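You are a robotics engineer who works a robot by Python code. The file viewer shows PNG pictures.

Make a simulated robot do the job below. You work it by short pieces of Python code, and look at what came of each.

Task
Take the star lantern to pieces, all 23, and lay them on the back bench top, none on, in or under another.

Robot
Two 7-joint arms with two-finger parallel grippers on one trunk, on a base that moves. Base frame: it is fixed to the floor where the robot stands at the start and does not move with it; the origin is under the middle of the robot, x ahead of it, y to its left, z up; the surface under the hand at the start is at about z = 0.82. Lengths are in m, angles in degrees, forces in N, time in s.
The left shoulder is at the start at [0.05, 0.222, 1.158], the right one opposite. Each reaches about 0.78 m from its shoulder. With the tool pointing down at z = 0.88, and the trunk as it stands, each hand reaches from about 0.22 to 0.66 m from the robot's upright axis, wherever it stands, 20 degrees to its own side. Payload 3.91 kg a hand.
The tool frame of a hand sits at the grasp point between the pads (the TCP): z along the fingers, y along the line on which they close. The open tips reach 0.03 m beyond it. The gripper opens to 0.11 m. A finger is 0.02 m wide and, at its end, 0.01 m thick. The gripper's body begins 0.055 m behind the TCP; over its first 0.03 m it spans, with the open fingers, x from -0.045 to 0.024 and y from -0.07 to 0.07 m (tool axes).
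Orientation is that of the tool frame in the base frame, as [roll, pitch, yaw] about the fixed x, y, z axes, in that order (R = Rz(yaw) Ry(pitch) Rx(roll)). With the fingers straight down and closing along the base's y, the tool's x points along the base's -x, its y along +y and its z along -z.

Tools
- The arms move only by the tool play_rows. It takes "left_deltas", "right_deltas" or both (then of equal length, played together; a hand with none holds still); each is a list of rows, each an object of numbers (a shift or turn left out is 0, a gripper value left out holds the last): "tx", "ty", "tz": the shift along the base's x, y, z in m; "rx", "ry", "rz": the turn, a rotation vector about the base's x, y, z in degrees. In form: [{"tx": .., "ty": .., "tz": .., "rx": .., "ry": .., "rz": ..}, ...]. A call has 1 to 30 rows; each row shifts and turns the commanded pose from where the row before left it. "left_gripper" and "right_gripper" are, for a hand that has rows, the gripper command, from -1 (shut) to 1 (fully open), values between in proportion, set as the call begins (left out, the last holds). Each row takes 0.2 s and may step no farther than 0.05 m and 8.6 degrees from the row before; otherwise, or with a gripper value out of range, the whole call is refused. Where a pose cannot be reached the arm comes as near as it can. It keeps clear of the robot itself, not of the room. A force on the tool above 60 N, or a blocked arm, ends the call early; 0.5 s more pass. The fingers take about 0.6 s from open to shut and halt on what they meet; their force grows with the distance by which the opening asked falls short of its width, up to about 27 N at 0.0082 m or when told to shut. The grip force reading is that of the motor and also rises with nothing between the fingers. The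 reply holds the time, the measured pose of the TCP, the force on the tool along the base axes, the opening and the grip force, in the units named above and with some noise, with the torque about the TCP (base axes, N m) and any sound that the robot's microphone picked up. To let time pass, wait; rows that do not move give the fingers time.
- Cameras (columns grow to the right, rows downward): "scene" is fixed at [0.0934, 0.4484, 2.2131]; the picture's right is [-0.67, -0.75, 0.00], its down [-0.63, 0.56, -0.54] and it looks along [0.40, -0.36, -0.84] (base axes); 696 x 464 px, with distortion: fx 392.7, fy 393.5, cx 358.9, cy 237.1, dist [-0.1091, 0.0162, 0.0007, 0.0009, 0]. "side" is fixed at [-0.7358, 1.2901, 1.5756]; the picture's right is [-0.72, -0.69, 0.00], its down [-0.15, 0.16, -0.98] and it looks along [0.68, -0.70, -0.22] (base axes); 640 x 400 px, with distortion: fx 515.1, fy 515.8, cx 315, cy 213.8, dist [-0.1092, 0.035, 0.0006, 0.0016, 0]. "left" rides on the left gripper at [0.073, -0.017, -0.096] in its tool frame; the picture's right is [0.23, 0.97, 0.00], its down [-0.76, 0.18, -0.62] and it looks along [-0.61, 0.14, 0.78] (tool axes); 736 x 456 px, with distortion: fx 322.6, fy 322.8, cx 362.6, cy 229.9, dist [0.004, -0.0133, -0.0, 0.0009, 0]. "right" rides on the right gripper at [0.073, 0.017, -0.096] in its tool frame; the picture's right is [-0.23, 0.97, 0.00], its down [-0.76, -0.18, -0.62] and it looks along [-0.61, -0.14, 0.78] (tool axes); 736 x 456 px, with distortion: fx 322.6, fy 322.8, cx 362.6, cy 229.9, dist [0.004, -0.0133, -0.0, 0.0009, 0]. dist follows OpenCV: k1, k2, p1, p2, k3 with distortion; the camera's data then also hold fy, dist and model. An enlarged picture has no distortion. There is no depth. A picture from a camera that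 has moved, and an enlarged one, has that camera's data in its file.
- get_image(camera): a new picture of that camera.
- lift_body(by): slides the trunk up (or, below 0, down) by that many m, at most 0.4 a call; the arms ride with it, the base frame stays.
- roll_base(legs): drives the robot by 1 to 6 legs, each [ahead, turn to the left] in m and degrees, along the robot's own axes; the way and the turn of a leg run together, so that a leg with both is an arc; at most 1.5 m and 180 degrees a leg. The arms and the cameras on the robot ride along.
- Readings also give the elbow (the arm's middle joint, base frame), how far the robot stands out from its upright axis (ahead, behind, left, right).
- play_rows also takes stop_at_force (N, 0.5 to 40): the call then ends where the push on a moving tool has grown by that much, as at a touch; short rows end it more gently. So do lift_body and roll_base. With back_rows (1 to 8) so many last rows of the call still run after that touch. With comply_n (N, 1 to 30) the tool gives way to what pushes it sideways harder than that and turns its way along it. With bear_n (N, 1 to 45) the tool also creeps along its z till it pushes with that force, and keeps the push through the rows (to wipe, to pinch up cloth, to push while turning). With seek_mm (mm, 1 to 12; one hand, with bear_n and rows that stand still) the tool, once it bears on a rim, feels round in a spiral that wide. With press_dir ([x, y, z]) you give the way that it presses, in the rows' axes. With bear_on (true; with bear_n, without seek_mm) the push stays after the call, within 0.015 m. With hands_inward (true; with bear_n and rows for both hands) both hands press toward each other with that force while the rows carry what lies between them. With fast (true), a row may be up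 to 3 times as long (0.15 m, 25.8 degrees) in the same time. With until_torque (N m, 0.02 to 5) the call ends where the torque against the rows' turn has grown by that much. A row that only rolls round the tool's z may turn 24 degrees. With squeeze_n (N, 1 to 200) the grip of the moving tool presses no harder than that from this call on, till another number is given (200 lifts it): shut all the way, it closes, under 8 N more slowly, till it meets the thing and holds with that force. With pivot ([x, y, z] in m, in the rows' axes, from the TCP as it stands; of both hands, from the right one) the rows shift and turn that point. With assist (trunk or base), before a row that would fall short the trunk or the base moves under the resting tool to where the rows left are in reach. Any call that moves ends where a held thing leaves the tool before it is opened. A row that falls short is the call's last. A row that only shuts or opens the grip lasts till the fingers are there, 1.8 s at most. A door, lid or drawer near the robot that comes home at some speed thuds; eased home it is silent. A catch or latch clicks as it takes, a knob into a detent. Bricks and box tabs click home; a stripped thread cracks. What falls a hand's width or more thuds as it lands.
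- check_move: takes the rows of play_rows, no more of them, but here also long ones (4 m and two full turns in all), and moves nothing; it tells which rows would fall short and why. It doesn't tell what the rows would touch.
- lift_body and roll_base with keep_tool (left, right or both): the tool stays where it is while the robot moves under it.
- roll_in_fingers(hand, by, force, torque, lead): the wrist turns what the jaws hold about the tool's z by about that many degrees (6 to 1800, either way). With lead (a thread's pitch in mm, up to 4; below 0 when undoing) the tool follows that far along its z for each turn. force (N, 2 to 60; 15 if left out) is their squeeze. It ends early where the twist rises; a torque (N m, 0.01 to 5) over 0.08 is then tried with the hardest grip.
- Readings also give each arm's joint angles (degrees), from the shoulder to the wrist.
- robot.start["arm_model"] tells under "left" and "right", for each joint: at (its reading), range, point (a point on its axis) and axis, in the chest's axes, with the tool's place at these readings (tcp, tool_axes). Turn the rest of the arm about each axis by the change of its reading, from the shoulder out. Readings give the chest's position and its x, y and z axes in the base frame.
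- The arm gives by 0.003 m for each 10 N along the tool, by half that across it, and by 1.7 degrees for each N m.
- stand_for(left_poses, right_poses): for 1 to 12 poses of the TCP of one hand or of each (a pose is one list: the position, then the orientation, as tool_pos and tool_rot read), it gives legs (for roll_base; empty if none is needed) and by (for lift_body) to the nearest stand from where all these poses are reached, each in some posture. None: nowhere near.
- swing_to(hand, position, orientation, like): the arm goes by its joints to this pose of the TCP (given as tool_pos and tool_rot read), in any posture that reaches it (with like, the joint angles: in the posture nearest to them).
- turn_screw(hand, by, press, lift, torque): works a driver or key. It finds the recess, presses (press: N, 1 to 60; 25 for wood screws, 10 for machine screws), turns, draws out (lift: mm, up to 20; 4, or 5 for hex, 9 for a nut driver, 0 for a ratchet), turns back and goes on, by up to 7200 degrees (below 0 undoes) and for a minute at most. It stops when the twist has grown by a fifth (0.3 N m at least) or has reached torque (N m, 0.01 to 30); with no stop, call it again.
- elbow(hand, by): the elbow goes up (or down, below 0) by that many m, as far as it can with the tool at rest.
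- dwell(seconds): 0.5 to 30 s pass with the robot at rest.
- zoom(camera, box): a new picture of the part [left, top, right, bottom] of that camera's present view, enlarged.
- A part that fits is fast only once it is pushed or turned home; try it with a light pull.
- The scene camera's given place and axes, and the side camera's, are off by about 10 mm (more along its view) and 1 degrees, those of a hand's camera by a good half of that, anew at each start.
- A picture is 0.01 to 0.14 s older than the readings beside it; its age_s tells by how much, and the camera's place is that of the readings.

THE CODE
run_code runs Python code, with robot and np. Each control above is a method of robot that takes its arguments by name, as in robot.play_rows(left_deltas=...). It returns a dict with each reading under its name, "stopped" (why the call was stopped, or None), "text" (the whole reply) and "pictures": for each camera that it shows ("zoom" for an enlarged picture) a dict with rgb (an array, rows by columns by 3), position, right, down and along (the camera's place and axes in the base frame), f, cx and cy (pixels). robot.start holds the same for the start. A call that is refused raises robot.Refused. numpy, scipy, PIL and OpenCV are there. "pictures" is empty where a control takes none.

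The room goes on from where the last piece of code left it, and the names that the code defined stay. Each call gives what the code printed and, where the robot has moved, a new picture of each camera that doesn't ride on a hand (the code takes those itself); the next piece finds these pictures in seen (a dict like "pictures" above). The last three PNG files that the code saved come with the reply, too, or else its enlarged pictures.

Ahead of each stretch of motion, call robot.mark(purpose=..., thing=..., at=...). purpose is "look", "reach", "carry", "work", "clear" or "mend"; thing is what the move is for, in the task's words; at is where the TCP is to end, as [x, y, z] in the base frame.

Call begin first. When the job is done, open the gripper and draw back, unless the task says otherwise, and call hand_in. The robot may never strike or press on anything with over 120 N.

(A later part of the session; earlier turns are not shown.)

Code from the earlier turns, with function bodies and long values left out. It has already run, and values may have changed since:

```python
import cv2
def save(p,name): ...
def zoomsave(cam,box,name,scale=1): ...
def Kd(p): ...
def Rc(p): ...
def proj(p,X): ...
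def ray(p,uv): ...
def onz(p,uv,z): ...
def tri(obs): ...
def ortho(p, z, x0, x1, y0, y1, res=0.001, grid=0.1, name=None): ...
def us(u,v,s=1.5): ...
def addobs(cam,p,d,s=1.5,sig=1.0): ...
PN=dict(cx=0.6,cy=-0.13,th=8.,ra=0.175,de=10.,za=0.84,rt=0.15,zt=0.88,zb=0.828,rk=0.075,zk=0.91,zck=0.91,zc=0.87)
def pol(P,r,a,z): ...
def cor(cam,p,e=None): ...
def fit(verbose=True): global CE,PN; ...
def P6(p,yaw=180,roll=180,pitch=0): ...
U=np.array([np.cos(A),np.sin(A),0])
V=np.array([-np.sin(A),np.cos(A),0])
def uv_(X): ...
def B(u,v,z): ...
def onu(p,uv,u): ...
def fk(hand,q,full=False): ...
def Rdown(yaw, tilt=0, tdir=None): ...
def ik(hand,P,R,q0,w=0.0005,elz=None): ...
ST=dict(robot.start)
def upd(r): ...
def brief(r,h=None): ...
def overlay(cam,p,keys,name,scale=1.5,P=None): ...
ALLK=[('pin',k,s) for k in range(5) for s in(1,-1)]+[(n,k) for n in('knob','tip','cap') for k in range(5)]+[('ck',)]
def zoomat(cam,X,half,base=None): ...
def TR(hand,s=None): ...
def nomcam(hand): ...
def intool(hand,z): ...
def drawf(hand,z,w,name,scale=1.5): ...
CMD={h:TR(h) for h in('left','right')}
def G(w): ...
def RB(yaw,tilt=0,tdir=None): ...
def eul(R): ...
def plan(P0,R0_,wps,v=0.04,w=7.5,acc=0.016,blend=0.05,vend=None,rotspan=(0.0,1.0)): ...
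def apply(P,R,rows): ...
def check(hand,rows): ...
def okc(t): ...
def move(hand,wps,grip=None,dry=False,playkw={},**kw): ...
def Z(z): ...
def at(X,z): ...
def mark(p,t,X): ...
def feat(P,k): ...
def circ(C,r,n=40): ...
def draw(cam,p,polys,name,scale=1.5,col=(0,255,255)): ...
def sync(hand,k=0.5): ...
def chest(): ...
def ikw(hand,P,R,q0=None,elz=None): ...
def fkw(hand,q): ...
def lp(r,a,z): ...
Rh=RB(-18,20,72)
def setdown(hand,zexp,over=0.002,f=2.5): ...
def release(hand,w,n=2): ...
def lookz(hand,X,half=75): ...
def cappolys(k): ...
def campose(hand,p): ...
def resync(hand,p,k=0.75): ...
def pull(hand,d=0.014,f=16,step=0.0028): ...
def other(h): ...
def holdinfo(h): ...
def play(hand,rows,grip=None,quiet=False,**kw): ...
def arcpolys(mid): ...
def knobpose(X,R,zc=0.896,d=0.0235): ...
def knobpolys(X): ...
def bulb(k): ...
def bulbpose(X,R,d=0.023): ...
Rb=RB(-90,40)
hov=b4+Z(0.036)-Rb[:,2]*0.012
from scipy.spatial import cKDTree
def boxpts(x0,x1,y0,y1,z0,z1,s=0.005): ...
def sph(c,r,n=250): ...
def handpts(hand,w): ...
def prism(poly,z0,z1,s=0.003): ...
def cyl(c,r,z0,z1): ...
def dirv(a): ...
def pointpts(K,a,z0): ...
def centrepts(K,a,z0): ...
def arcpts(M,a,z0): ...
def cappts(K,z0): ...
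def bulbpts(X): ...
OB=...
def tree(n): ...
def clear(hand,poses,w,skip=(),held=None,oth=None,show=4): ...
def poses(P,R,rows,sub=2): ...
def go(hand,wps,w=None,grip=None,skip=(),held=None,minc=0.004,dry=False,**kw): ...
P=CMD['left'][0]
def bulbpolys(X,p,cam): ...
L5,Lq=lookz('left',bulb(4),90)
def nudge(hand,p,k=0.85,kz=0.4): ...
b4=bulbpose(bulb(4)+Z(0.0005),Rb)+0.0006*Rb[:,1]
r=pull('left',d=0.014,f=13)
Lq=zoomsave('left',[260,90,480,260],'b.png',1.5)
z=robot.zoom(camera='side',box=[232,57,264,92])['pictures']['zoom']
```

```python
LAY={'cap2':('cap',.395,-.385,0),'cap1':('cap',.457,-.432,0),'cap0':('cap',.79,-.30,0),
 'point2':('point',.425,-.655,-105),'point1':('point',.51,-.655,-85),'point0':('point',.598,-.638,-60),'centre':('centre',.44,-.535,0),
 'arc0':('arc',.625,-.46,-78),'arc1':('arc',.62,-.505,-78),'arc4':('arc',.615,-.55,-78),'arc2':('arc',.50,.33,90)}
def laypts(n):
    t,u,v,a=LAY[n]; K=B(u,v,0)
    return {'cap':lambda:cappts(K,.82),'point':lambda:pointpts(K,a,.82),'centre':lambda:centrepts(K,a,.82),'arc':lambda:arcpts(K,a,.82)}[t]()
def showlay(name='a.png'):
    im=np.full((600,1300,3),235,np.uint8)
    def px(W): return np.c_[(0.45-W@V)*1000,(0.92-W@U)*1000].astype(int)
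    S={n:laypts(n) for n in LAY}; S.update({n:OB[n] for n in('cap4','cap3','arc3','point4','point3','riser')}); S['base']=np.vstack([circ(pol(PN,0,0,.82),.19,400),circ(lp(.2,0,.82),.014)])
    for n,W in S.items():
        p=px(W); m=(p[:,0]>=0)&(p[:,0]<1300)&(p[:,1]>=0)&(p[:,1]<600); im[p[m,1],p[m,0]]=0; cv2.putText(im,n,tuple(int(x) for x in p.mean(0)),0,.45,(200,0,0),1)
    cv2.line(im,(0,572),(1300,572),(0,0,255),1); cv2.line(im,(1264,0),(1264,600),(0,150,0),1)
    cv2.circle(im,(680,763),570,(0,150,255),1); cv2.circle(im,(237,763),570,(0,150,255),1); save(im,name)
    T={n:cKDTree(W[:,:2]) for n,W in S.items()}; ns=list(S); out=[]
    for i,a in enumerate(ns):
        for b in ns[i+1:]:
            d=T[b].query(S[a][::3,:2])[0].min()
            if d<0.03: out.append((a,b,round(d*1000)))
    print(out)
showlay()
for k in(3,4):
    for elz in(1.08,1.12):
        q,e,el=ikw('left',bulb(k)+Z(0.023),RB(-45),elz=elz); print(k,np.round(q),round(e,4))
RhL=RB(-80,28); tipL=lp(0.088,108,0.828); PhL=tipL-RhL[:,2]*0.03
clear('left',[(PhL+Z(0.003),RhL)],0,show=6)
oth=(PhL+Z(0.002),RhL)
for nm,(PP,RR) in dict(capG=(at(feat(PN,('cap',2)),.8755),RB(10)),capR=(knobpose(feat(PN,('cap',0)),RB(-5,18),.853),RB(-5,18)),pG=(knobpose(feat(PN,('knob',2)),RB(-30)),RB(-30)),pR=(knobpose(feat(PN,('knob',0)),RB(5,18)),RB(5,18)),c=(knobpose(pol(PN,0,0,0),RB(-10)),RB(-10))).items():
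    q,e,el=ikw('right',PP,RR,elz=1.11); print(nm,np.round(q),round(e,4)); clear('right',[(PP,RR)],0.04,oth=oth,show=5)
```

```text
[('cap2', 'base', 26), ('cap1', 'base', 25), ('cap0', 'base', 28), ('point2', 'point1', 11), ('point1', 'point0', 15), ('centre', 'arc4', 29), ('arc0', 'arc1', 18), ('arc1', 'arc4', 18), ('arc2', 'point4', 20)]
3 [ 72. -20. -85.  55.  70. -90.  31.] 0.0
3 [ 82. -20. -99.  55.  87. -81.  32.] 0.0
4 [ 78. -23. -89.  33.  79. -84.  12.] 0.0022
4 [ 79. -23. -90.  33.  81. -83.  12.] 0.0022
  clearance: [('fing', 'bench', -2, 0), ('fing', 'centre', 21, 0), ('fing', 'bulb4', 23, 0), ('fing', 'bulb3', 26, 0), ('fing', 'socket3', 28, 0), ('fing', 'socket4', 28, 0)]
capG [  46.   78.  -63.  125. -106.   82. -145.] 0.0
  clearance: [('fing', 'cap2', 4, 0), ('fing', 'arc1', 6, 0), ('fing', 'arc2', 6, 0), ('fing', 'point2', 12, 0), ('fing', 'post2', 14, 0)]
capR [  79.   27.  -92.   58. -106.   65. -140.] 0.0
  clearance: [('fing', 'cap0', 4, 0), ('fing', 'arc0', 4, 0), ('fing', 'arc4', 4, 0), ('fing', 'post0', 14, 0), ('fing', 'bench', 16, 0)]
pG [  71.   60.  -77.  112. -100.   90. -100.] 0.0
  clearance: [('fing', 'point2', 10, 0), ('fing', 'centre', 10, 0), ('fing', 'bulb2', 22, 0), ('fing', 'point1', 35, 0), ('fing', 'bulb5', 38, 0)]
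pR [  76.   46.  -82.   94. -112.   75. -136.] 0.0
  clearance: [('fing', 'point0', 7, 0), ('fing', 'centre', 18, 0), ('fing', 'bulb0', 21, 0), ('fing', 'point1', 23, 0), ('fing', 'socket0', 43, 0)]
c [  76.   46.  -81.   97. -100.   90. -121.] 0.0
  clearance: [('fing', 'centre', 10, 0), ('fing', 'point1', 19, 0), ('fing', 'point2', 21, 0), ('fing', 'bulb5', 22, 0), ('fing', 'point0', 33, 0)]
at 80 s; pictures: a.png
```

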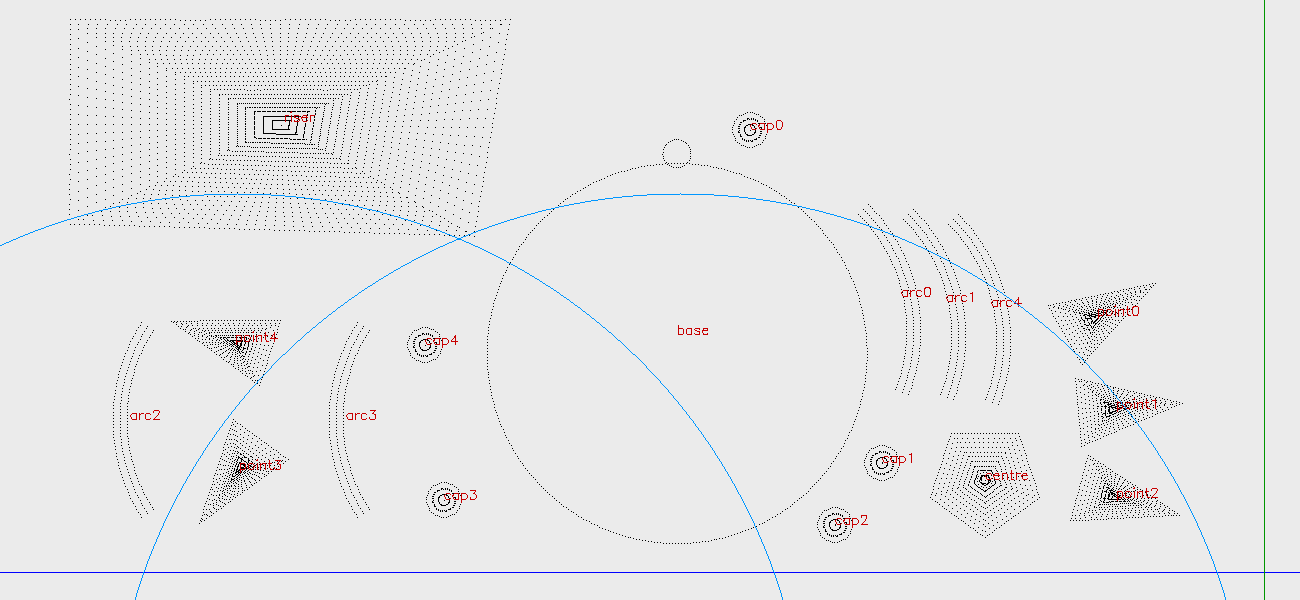

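```python
LAY.update({'cap0':('cap',.775,-.328,0),'point2':('point',.42,-.66,-112),'point1':('point',.512,-.675,-82),'point0':('point',.617,-.64,-52),'arc0':('arc',.625,-.46,-78),'arc1':('arc',.62,-.508,-78),'arc4':('arc',.615,-.556,-78),'arc2':('arc',.49,.34,90)})
showlay('b.png')
mark('clear','star lantern bulb',CMD['left'][0]+Z(0.04))
r=release('left',0.040,1)
P=CMD['left'][0]; up=P+Z(0.035)+0.02*dirv(110)
r=go('left',[(up,RB(-87,36))],v=0.03,acc=0.014,minc=0.003)
mark('reach','star lantern base',PhL+Z(0.004))
rows=plan(*CMD['left'],[at(PhL,up[2])+0.006*dirv(108),(PhL+Z(0.009),RhL)],v=0.025,acc=0.008,blend=0.025)
clear('left',poses(*CMD['left'],rows[:3]),0.04); c=clear('left',poses(*CMD['left'],rows)[6:],0.0); t=check('left',rows); print(t)
assert okc(t) and c>0.002
r=play('left',rows,grip=-1,squeeze_n=200)
mark('work','star lantern base',PhL+Z(0.004))
r=play('left',[{}]*5,bear_n=32,bear_on=True,press_dir=[0,0,-1]); brief(r)
```

```text
[('cap2', 'base', 26), ('cap1', 'base', 25), ('cap0', 'base', 24), ('point2', 'point1', 14), ('centre', 'arc4', 29), ('arc0', 'arc1', 20), ('arc1', 'arc4', 20)]
left t 80.6 uv [ 0.588  -0.1387  0.8784] err [-1.4  2.7 -0.7] 0.25 F [0.0, -1.3, -0.1] w 0.0398 gf 0.1 q [ 66.   7. -79.  69.  87. -54. -36.] chz 1.1608 []
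  clearance: [('fing', 'bulb4', 5, 2), ('fing', 'centre', 7, 0), ('fing', 'socket4', 11, 0), ('fing', 'bench', 21, 0)]
left t 82.0 uv [ 0.5808 -0.12    0.9131] err [-1.4  1.9 -0.8] 0.16 F [0.5, 0.5, 0.7] w 0.0398 gf 0.2 q [ 70.  11. -80.  78.  84. -59. -25.] chz 1.1607 []
  clearance: [('fing', 'bulb4', 20, 5), ('fing', 'centre', 28, 3), ('fing', 'bulb3', 31, 6), ('fing', 'socket4', 40, 6)]
  clearance: [('fing', 'bench', 4, 8), ('fing', 'centre', 21, 8), ('fing', 'bulb4', 23, 8), ('fing', 'bulb3', 25, 4)]
every row is in reach
left t 83.9 uv [ 0.537  -0.1285  0.8636] err [0.1 1.2 0.1] 0.14 F [0.2, 0.8, 0.4] w 0.0 gf 21.4 q [ 69.   8. -88.  84.  72. -59.  -4.] chz 1.1605 []
left t 85.4 uv [ 0.5375 -0.128   0.8594] err [ 0.6  1.5 -4.1] 0.93 F [-4.1, 7.9, 32.6] w 0.0 gf 21.0 q [ 68.   8. -88.  83.  71. -58.  -5.] chz 1.1611 []
left pos [0.5503, -0.05, 0.8594] uv [ 0.538 -0.128  0.859] rot [179.6, 28.8, 107.8] F [-4.1, 7.9, 32.6] M [0.06, 0.09, 0.04] w 0.0 gf 21.0 q [67.9, 8.4, -87.9, 83.3, 70.6, -57.8, -4.9]
right pos [0.5767, -0.2449, 0.8587] uv [ 0.536 -0.325  0.859] rot [159.8, 0.5, 170.3] F [-6.0, -3.6, 27.4] M [-0.05, 0.22, 0.2] w 0.0 gf 20.8 q [60.9, 69.4, -77.5, 97.9, -86.5, 62.6, -139.4]
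  t 85.4 chest [0.1021, 0.009, 1.1611] stopped None {}
at 85 s; pictures: scene, side, b.png
```

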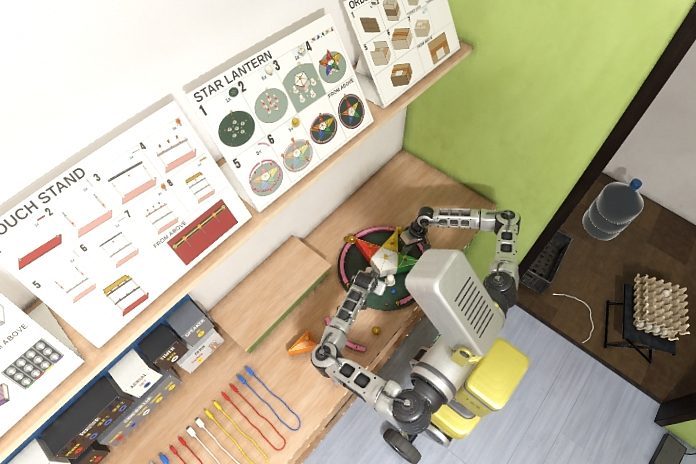

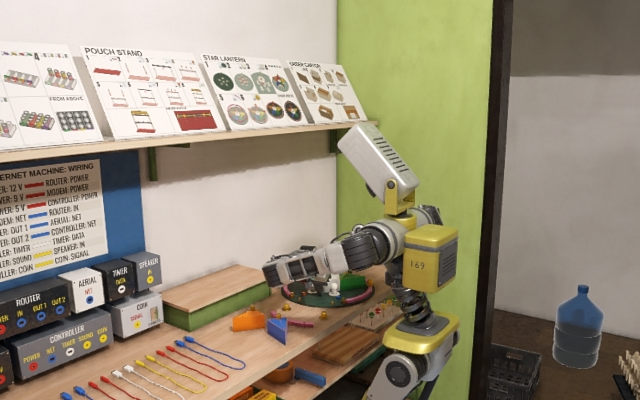

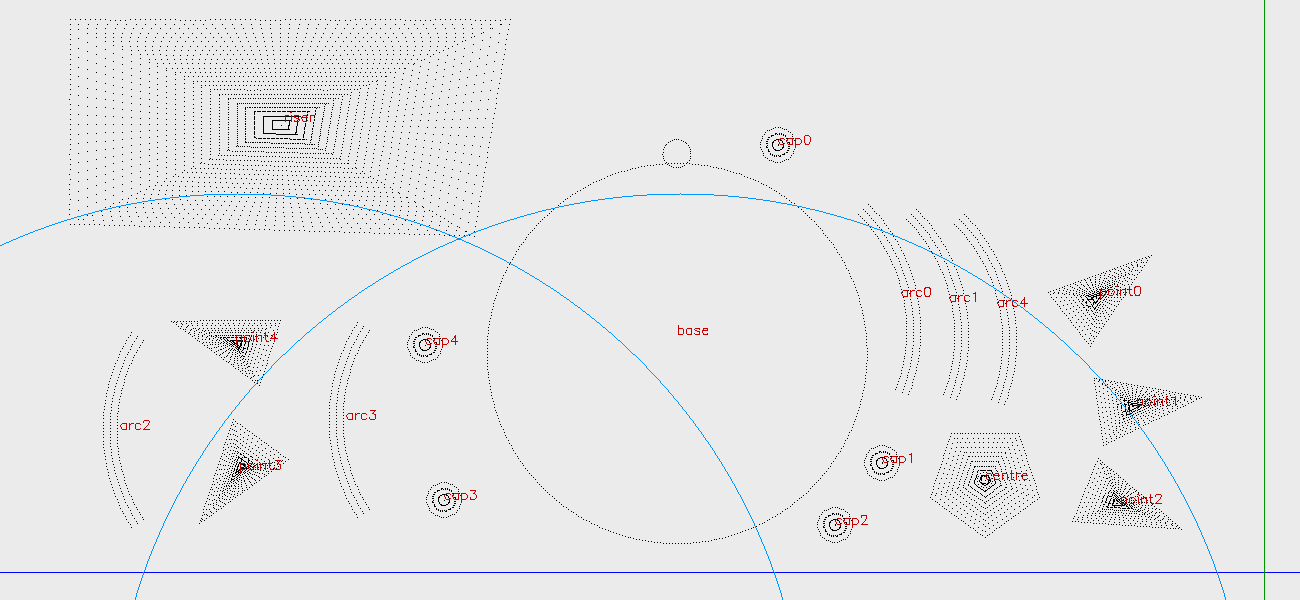

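```python
CMD['right']=(TR('right')[0],Rh)
c2=feat(PN,('cap',2)); P=CMD['right'][0]
mark('reach','star lantern cap',at(c2,0.8755))
r=go('right',[P+Z(0.025),(P+Z(0.075)+0.03*dirv(-125),RB(-10,13,72))],v=0.035,acc=0.014,minc=-0.01,blend=0.015,rotspan=(0.3,1))
CMD['right']=(TR('right')[0],CMD['right'][1])
r=go('right',[at(c2,0.945),(at(c2,0.915),RB(10))],grip=G(0.044),w=0.044,blend=0.04,v=0.035,acc=0.014)
R3,Rq=lookz('right',at(c2,0.85)); draw('right',Rq,cappolys(2),'a.png'); print(campose('right',R3)[0]-CMD['right'][0]); holdinfo('left')
```

```text
clearance: [('fing', 'bench', -1, 0), ('fing', 'point1', 12, 0), ('fing', 'point2', 13, 0), ('fing', 'bulb1', 24, 1)]
right t 87.1 uv [ 0.5162 -0.3485  0.9212] err [ -2.6   0.4 -12.5] 0.37 F [-0.6, 0.2, 0.3] w 0.0 gf 21.0 q [  68.   74.  -74.  105.  -88.   77. -142.] chz 1.1611 []
  clearance: [('fing', 'point2', 16, 12), ('fing', 'cap2', 25, 12), ('fing', 'point1', 36, 0), ('fing', 'post2', 37, 12)]
right t 89.3 uv [ 0.4296 -0.3308  0.911 ] err [ 2.6 -2.  -4. ] 0.17 F [0.2, -0.8, -0.1] w 0.0446 gf 0.1 q [  65.   80.  -76.  126. -100.   84. -144.] chz 1.1611 []
[ 0.00228585 -0.00293075 -0.00366751]
   holder left [-7.1, 8.0, 33.5] [ 0.538 -0.128  0.86 ]
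at 89 s; pictures: scene, side, a.png
```

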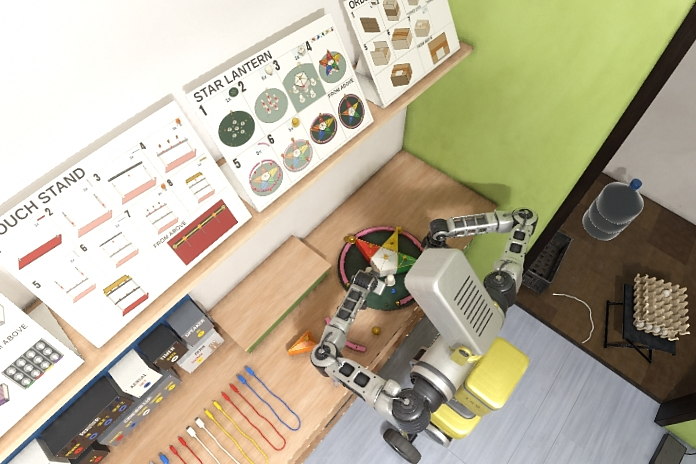

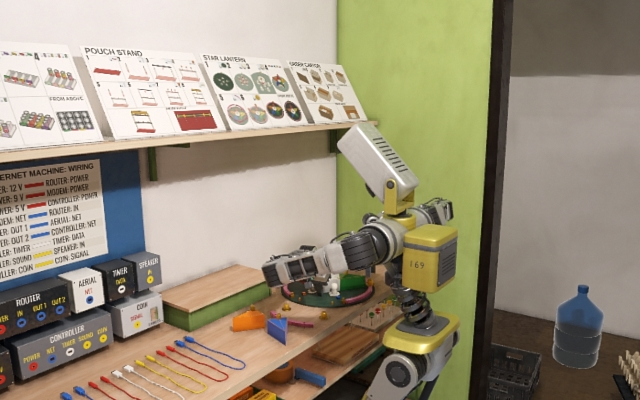

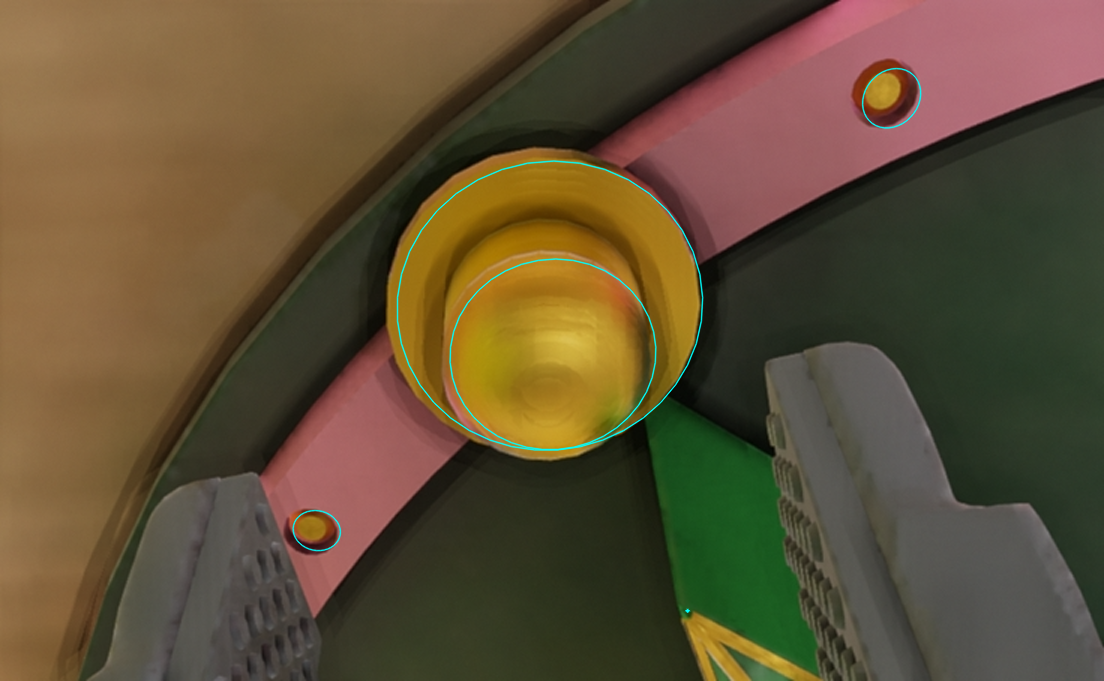

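```python
nudge('right',R3,0.65,0.65)
Rg=RB(10); tg=at(c2,0.876)-0.0006*Rg[:,1]
r=go('right',[(tg,Rg)],v=0.02,acc=0.01,minc=0.002)
r=play('right',[{}],grip=-1,squeeze_n=22); h=r.get('heard')
mark('work','star lantern cap',tg+Z(0.014))
r=pull('right'); holdinfo('left')
assert not r['stopped'] and 'pop' in (h,r.get('heard')) and abs(r['right_force'][2])<2.5 and r['right_grip_width']>0.018
del OB['cap2']
def heldpts(hand,W):
    P,R=CMD[hand]; return (W-P)@R
held=(cappts(c2,.84)[::3]-tg)@Rg
t_,u,v,a=LAY['cap2']; pl=B(u,v,0.856)
mark('carry','star lantern cap',pl)
P=CMD['right'][0]
r=go('right',[at(P,0.915),at(pl,0.915),(pl+Z(0.009),RB(-5))],blend=[0.014,0.03],v=0.035,acc=0.013,held=held,skip=('post2',),rotspan=dict(a=0.015,b=0.005))
r=setdown('right',0.8555)
OB['cap2']=laypts('cap2')
```

```text
nudge [ 1.6 -1.7 -2.5]
  clearance: [('fing', 'cap2', 5, 8), ('fing', 'arc2', 6, 8), ('fing', 'arc1', 6, 8), ('fing', 'point2', 13, 1)]
right t 90.4 uv [ 0.4283 -0.3297  0.8766] err [ 0.9 -0.5  0.6] 0.17 F [1.0, 0.3, 0.1] w 0.0446 gf 0.1 q [  61.   78.  -79.  124. -105.   79. -144.] chz 1.1611 []
right t 91.6 uv [ 0.4275 -0.3281  0.8764] err [-0.3  1.   0.2] 0.15 F [-1.1, 0.6, -0.3] w 0.0211 gf 19.8 q [  61.   79.  -79.  125. -105.   79. -144.] chz 1.1611 []
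right t 93.0 uv [ 0.4284 -0.3287  0.8885] err [ 0.8  0.3 -1.7] 0.25 F [-0.6, 0.3, -0.1] w 0.0211 gf 20.3 q [  62.   79.  -78.  126. -103.   81. -143.] chz 1.1611 ['heard: pop']
   holder left [-6.2, 8.9, 31.4] [ 0.538 -0.128  0.86 ]
  clearance: [('held', 'point2', 3, 2), ('fing', 'point2', 6, 0), ('held', 'bench', 9, 14), ('held', 'arc2', 14, 0)]
Traceback (most recent call last):
  File "code44", line 16, in <module>
    r=go('right',[at(P,0.915),at(pl,0.915),(pl+Z(0.009),RB(-5))],blend=[0.014,0.03],v=0.035,acc=0.013,held=held,skip=('post2',),rotspan=dict(a=0.015,b=0.005))
  File "code38", line 8, in go
    assert okc(t) and c>=minc
           ^^^^^^^^^^^^^^^^^^
AssertionError
at 93 s; pictures: scene, side
```

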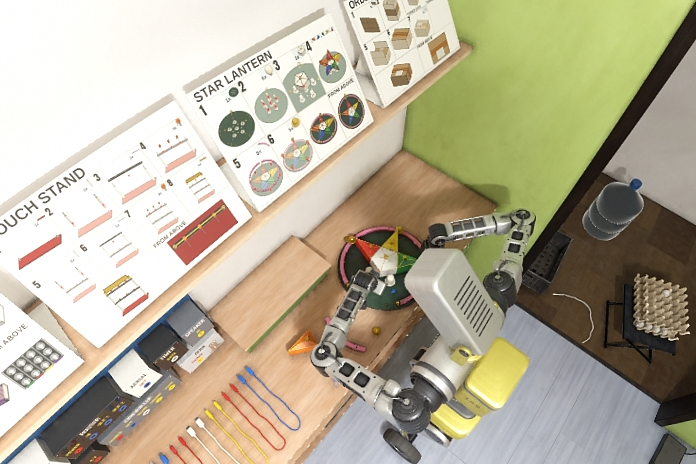

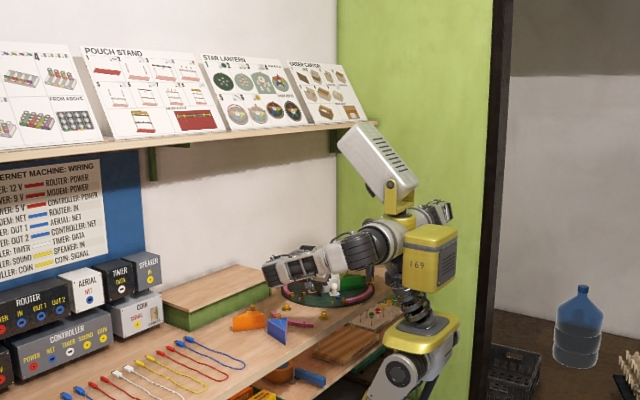

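```python
r=go('right',[at(P,0.915),at(pl,0.915),(pl+Z(0.009),RB(-5))],blend=[0.014,0.03],v=0.035,acc=0.013,held=held,skip=('post2',),rotspan=dict(a=0.015,b=0.005),minc=0.002)
r=setdown('right',0.8555)
OB['cap2']=laypts('cap2')
mark('clear','star lantern cap',CMD['right'][0]+Z(0.04))
r=release('right',0.044,1)
c1=feat(PN,('cap',1)); Rg=RB(-45); P=CMD['right'][0]
mark('reach','star lantern cap',at(c1,0.876))
r=go('right',[at(P,0.925),at(c1,0.94),(at(c1,0.915),Rg)],blend=[0.04,0.03],rotspan=dict(a=0.025,b=0.005),minc=0.002)
R3,Rq=lookz('right',at(c1,0.85)); draw('right',Rq,cappolys(1),'a.png'); print(campose('right',R3)[0]-CMD['right'][0]); holdinfo('left')
```

```text
clearance: [('held', 'point2', 3, 2), ('fing', 'point2', 6, 0), ('held', 'bench', 9, 14), ('held', 'arc2', 14, 0)]
right t 94.7 uv [ 0.3959 -0.3846  0.8635] err [ 0.8  0.5 -1.5] 0.25 F [0.6, 0.3, -0.4] w 0.0211 gf 20.5 q [  56.   90.  -80.  125. -104.   70. -139.] chz 1.1611 []
right t 96.1 uv [ 0.3961 -0.3858  0.8571] err [ 1.  -0.8 -0. ] 0.18 F [-0.2, -0.2, 0.5] w 0.0211 gf 20.3 q [  55.   90.  -81.  124. -105.   69. -139.] chz 1.1611 ['stopped in row 4 (right hand): the force on the tool changed by as much as was asked; the commanded pose now l']
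right t 96.7 uv [ 0.3953 -0.3848  0.8568] err [-0.2  0.3 -0.3] 0.3 F [0.6, 1.0, -0.6] w 0.0441 gf 0.1 q [  55.   90.  -81.  124. -105.   69. -139.] chz 1.1611 []
  clearance: [('fing', 'cap2', 6, 0), ('fing', 'bench', 7, 0), ('fing', 'point1', 15, 22), ('fing', 'post2', 18, 0)]
right t 99.4 uv [ 0.6209 -0.3894  0.914 ] err [ 1.   1.4 -1. ] 0.17 F [-0.2, 1.3, 0.4] w 0.0441 gf 0.1 q [  71.   52.  -70.   72. -102.   91. -118.] chz 1.1633 []
[-9.57599637e-05  3.64685628e-04 -4.68712674e-04]
   holder left [-6.8, 8.9, 32.9] [ 0.538 -0.128  0.86 ]
at 99 s; pictures: scene, side, a.png
```

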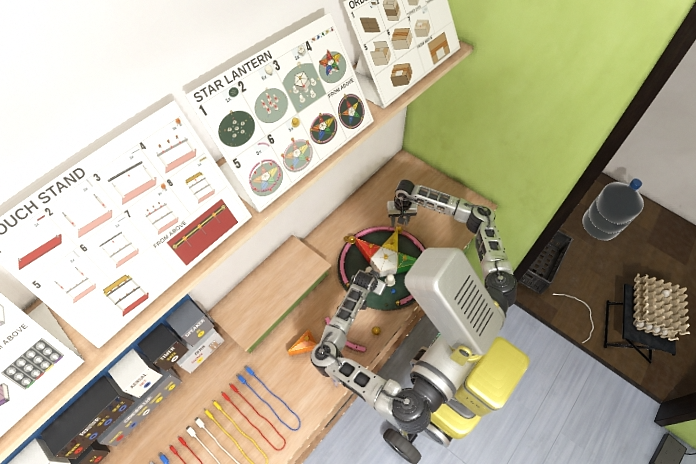

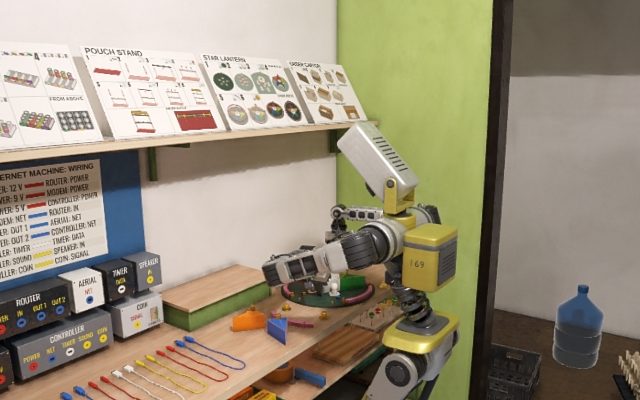

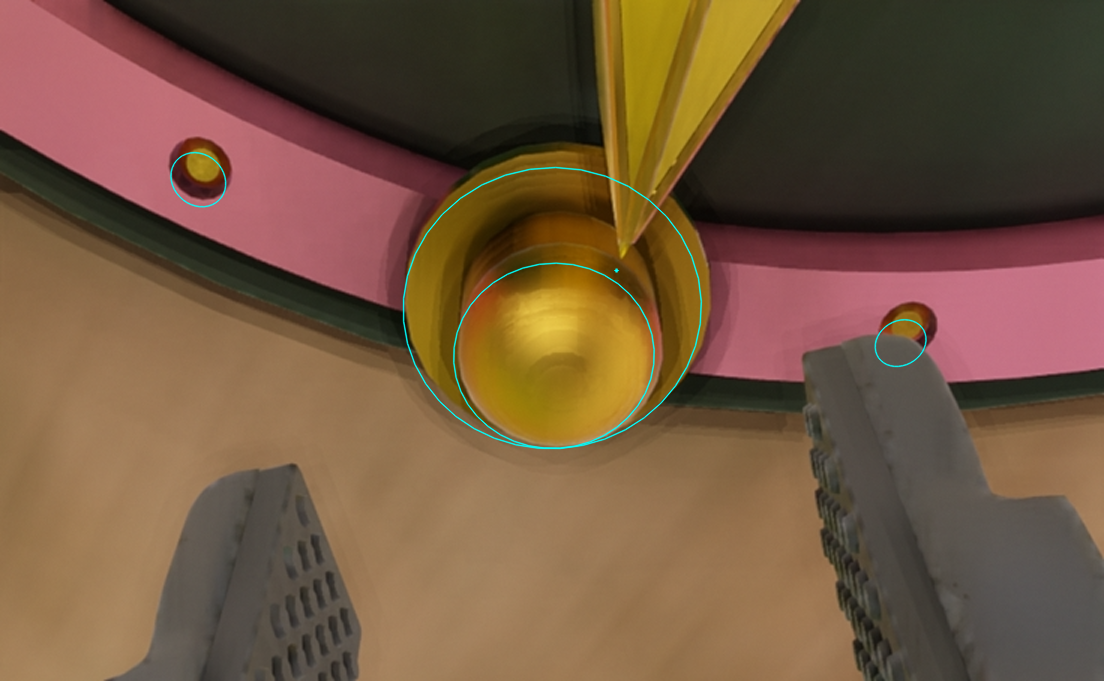

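```python
def pixoff(cam,p,X,du,dv,s=1.5):
    c=cor(cam,p); uv=proj(c,X)[0]; d=onz(c,uv+np.array([du,dv])/s,X[2])[0]-X; print('  offset mm',np.round(d*1000,1)); return d
def docap(k,Rg,d,Rpl,zg=0.853,dd=0.023):
    c=feat(PN,('cap',k)); tg=knobpose(c+d,Rg,zg,dd)
    r=go('right',[(tg,Rg)],v=0.02,acc=0.01,minc=0.001)
    r=play('right',[{}],grip=-1,squeeze_n=22); h=r.get('heard')
    mark('work','star lantern cap',tg+Z(0.014))
    r=pull('right'); holdinfo('left')
    assert not r['stopped'] and 'pop' in (h,r.get('heard')) and abs(r['right_force'][2])<2.5 and r['right_grip_width']>0.018
    n='cap%d'%k; del OB[n]; held=(cappts(c+d,.84)[::3]-tg)@Rg
    t_,u,v,a=LAY[n]; pl=knobpose(B(u,v,0),Rpl,zg-0.020,dd)
    mark('carry','star lantern cap',pl)
    P=CMD['right'][0]
    r=go('right',[at(P,tg[2]+0.05),at(pl,tg[2]+0.045),(pl+Z(0.010),Rpl)],blend=[0.022,0.035],v=0.035,acc=0.013,held=held,skip=('post%d'%k,),rotspan=dict(a=0.02,b=0.005),minc=0.0005)
    r=setdown('right',pl[2]); OB[n]=laypts(n)
    mark('clear','star lantern cap',CMD['right'][0]+Z(0.04))
    r=release('right',0.044,1)
nudge('right',R3,0.4,0.3)
d=pixoff('right',Rq,at(c1,0.845),5,-11)
docap(1,Rg,d,RB(-25))
c0=feat(PN,('cap',0)); Rg=RB(-8,20); P=CMD['right'][0]; tg=knobpose(c0,Rg,0.854,0.0235)
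mark('reach','star lantern cap',tg)
r=go('right',[at(P,0.93),B(0.66,-0.36,0.945),at(tg,0.955),(tg+Z(0.045),Rg)],blend=[0.045,0.08,0.03],rotspan=dict(a=0.025,b=0.005),minc=0.002)
R3,Rq=lookz('right',at(c0,0.85)); draw('right',Rq,cappolys(0),'a.png'); print(campose('right',R3)[0]-CMD['right'][0]); holdinfo('left')
```

```text
nudge [ 0.1  0.3 -0.2]
  offset mm [-0.4  1.4  0. ]
  clearance: [('fing', 'cap1', 5, 8), ('fing', 'arc0', 6, 8), ('fing', 'arc1', 6, 8), ('fing', 'point1', 13, 8)]
right t 100.6 uv [ 0.6181 -0.3887  0.8772] err [-1.5  0.3  1.2] 0.37 F [0.1, 0.6, -0.2] w 0.0441 gf 0.1 q [  67.   51.  -71.   70. -103.   86. -119.] chz 1.1633 []
right t 101.7 uv [ 0.6196 -0.3894  0.8774] err [ 0.5 -0.1  1.1] 0.55 F [1.8, -0.2, 0.0] w 0.0213 gf 21.0 q [  67.   51.  -71.   70. -103.   86. -118.] chz 1.1633 []
right t 103.6 uv [ 0.6183 -0.3893  0.8878] err [-0.9 -0.2 -2.8] 0.25 F [0.2, 0.0, -0.2] w 0.0211 gf 20.3 q [  68.   52.  -71.   71. -103.   87. -118.] chz 1.1633 ['heard: pop']
   holder left [-6.0, 8.5, 32.1] [ 0.538 -0.128  0.86 ]
  clearance: [('held', 'point1', 2, 3), ('fing', 'point1', 5, 3), ('held', 'bench', 10, 20), ('held', 'arc1', 14, 0)]
right t 106.6 uv [ 0.4575 -0.4319  0.8648] err [ 0.5  0.2 -1.2] 0.3 F [-0.3, -0.1, 0.2] w 0.0211 gf 20.5 q [  55.   83.  -73.  107.  -99.   74. -131.] chz 1.1633 []
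right t 108.0 uv [ 0.4577 -0.4321  0.8562] err [ 0.6 -0.  -0. ] 0.21 F [-0.8, -0.4, 0.7] w 0.0211 gf 20.2 q [  54.   83.  -73.  106. -100.   73. -131.] chz 1.1633 ['stopped in row 4 (right hand): the force on the tool changed by as much as was asked; the commanded pose now l']
right t 108.6 uv [ 0.4574 -0.4322  0.8564] err [ 0.2 -0.1  0.2] 0.24 F [0.2, 0.1, 0.4] w 0.0443 gf 0.0 q [  54.   83.  -73.  106. -100.   73. -132.] chz 1.1633 []
  clearance: [('fing', 'cap1', 6, 0), ('fing', 'bench', 6, 0), ('fing', 'arc1', 15, 0), ('fing', 'point0', 25, 28)]
right t 111.8 uv [ 0.7292 -0.2263  0.9229] err [-1.2 -0.6  1.8] 0.15 F [0.3, -0.1, 0.0] w 0.0443 gf 0.0 q [  73.   28.  -71.   65. -121.   78. -138.] chz 1.1633 []
[-0.00083836 -0.00246567  0.0023357 ]
   holder left [-6.1, 7.5, 32.6] [ 0.538 -0.128  0.86 ]
at 112 s; pictures: scene, side, a.png
```

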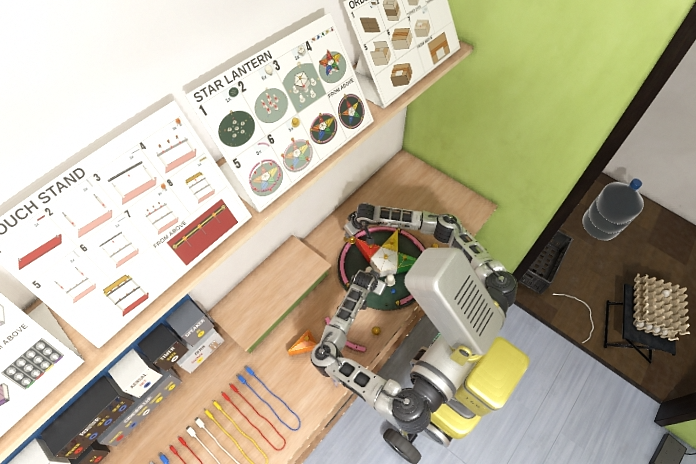

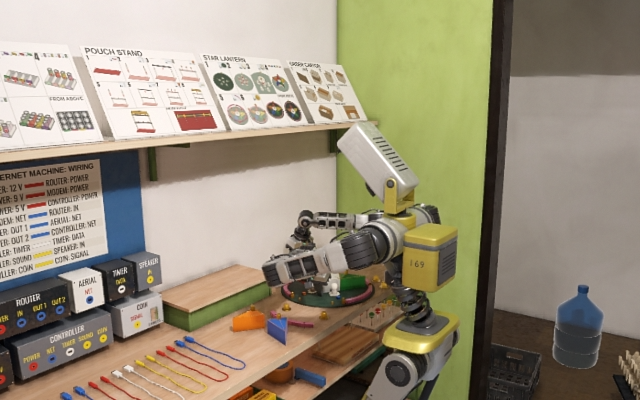

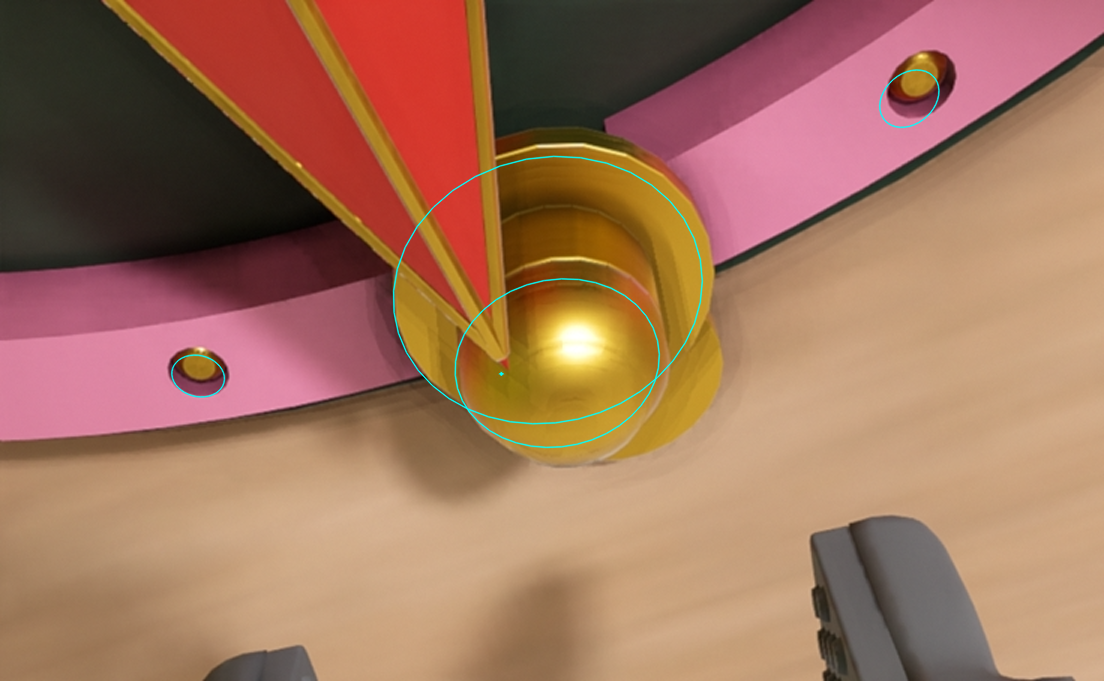

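```python
nudge('right',R3,0.4,0.3)
d=pixoff('right',Rq,at(c0,0.845),7,-7)
docap(0,Rg,d,RB(-12,20),zg=0.8545,dd=0.0235)
K0=feat(PN,('knob',0)); Rg=RB(5,20); P=CMD['right'][0]; tg=knobpose(K0,Rg,0.8965)
mark('reach','star lantern red point',tg)
r=go('right',[at(P,0.965),at(tg,0.985),(tg+Z(0.035),Rg)],grip=G(0.040),w=0.04,blend=[0.06,0.035],rotspan=dict(a=0.025,b=0.005),minc=0.002)
R3,Rq=lookz('right',K0,90); draw('right',Rq,knobpolys(K0),'a.png'); print(campose('right',R3)[0]-CMD['right'][0]); holdinfo('left')
```

```text
nudge [-0.3 -0.7  0.6]
  offset mm [-0.7  0.9  0. ]
  clearance: [('fing', 'arc4', 5, 10), ('fing', 'cap0', 6, 10), ('fing', 'arc0', 6, 10), ('fing', 'point0', 15, 10)]
right t 113.1 uv [ 0.7316 -0.2229  0.8787] err [1.4 2.1 2.1] 0.22 F [0.4, 0.2, -0.2] w 0.0443 gf 0.0 q [  70.   26.  -73.   61. -122.   73. -139.] chz 1.1633 []
right t 114.3 uv [ 0.7313 -0.223   0.879 ] err [0.7 1.5 1.9] 0.28 F [-2.3, 0.7, -0.2] w 0.021 gf 20.5 q [  70.   26.  -73.   60. -122.   73. -139.] chz 1.1633 []
right t 115.8 uv [ 0.7297 -0.2243  0.8914] err [-0.7  0.   0.3] 0.36 F [-0.5, -0.8, 0.3] w 0.021 gf 20.3 q [  71.   27.  -73.   62. -122.   74. -138.] chz 1.1633 ['heard: pop']
   holder left [-6.7, 8.7, 32.9] [ 0.538 -0.128  0.86 ]
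  clearance: [('held', 'point0', 3, 2), ('fing', 'point0', 7, 0), ('held', 'bench', 10, 16), ('held', 'arc4', 15, 0)]
right t 117.8 uv [ 0.7678 -0.327   0.8663] err [ 0.8 -0.5 -0.3] 0.3 F [0.6, 0.3, -0.7] w 0.021 gf 20.4 q [  72.   24.  -71.   35. -116.   65. -158.] chz 1.1633 []
right t 119.2 uv [ 0.767  -0.3258  0.859 ] err [-0.4  0.6 -0. ] 0.16 F [-0.3, -1.1, 0.2] w 0.021 gf 19.6 q [  71.   24.  -71.   34. -116.   64. -158.] chz 1.1633 ['stopped in row 4 (right hand): the force on the tool changed by as much as was asked; the commanded pose now l']
right t 119.8 uv [ 0.7675 -0.326   0.8593] err [0.2 0.4 0.3] 0.29 F [-0.3, 0.6, 0.0] w 0.0441 gf 0.0 q [  72.   24.  -71.   34. -116.   64. -158.] chz 1.1633 []
  clearance: [('fing', 'cap0', 6, 0), ('fing', 'bench', 7, 0), ('fing', 'point0', 23, 20), ('body', 'point0', 29, 0)]
right t 122.3 uv [ 0.6311 -0.2281  0.951 ] err [-1.2 -0.5 -2.6] 0.36 F [0.1, -0.3, -1.4] w 0.0401 gf 0.1 q [  72.   46.  -72.   98. -115.   82. -136.] chz 1.1633 []
[-0.00152239 -0.00121713 -0.00368623]
   holder left [-5.9, 7.9, 31.6] [ 0.538 -0.129  0.86 ]
at 122 s; pictures: scene, side, a.png
```

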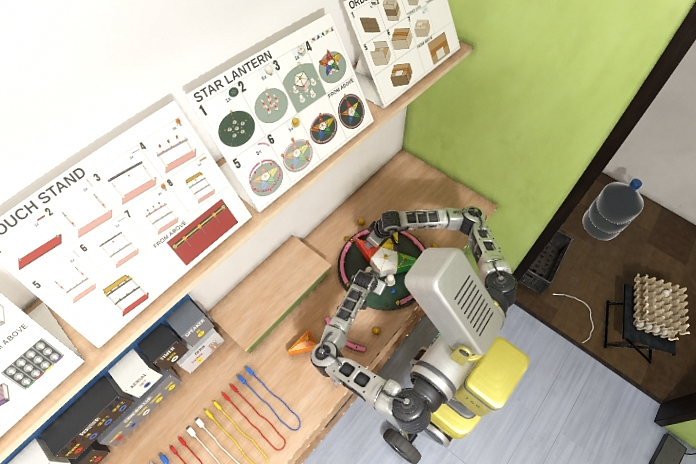

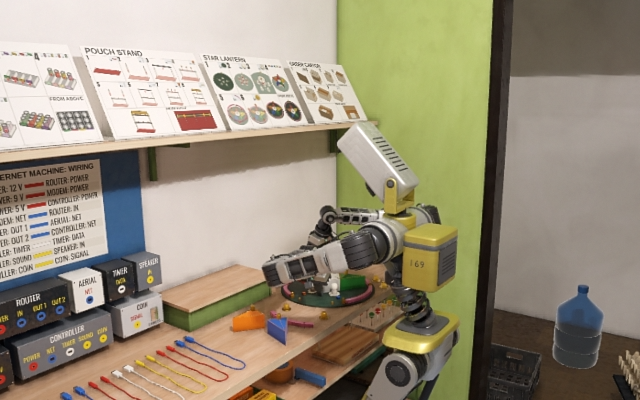

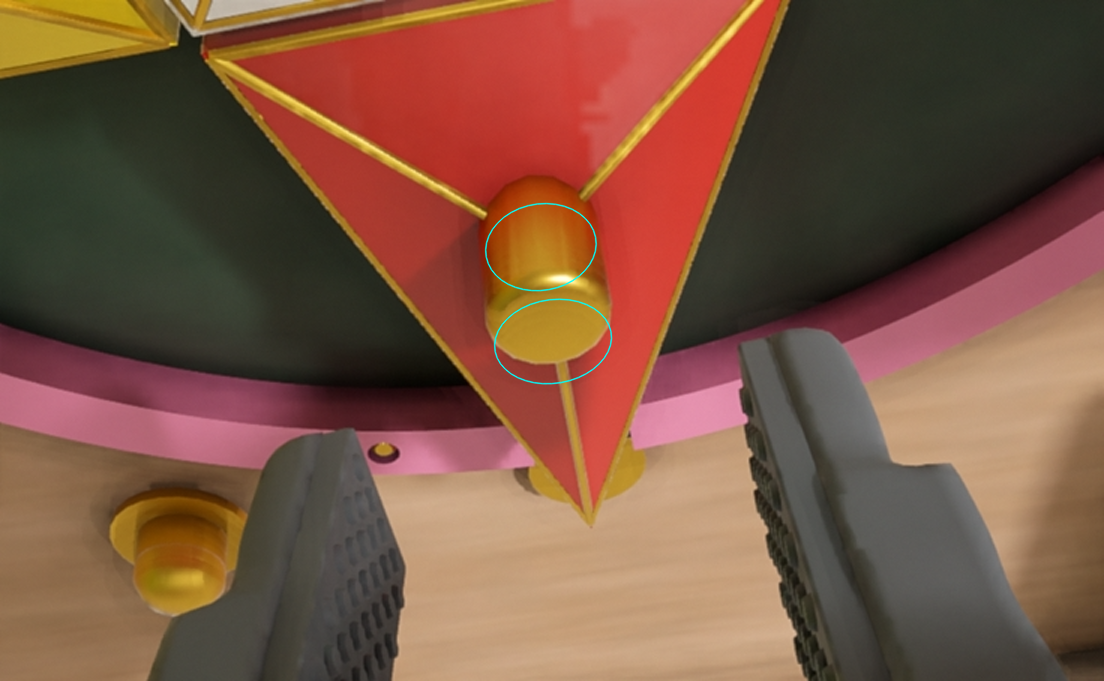

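```python
def atcmd(hand,p):
    q=dict(p); q['position']=CMD[hand][0]+Rc(p).T@Rc(nomcam(hand))@nomcam(hand)['position']; return q
Rq2=atcmd('right',Rq); draw('right',Rq2,knobpolys(K0)+[feat(PN,('tip',0))[None],circ(feat(PN,('pin',0,-1)),.003)],'a.png')
Sz=robot.zoom(camera='scene',box=[330,215,440,315])['pictures']['zoom']; overlay('scene',Sz,ALLK,'b.png')
```

```text
at 122 s; pictures: a.png, b.png
```

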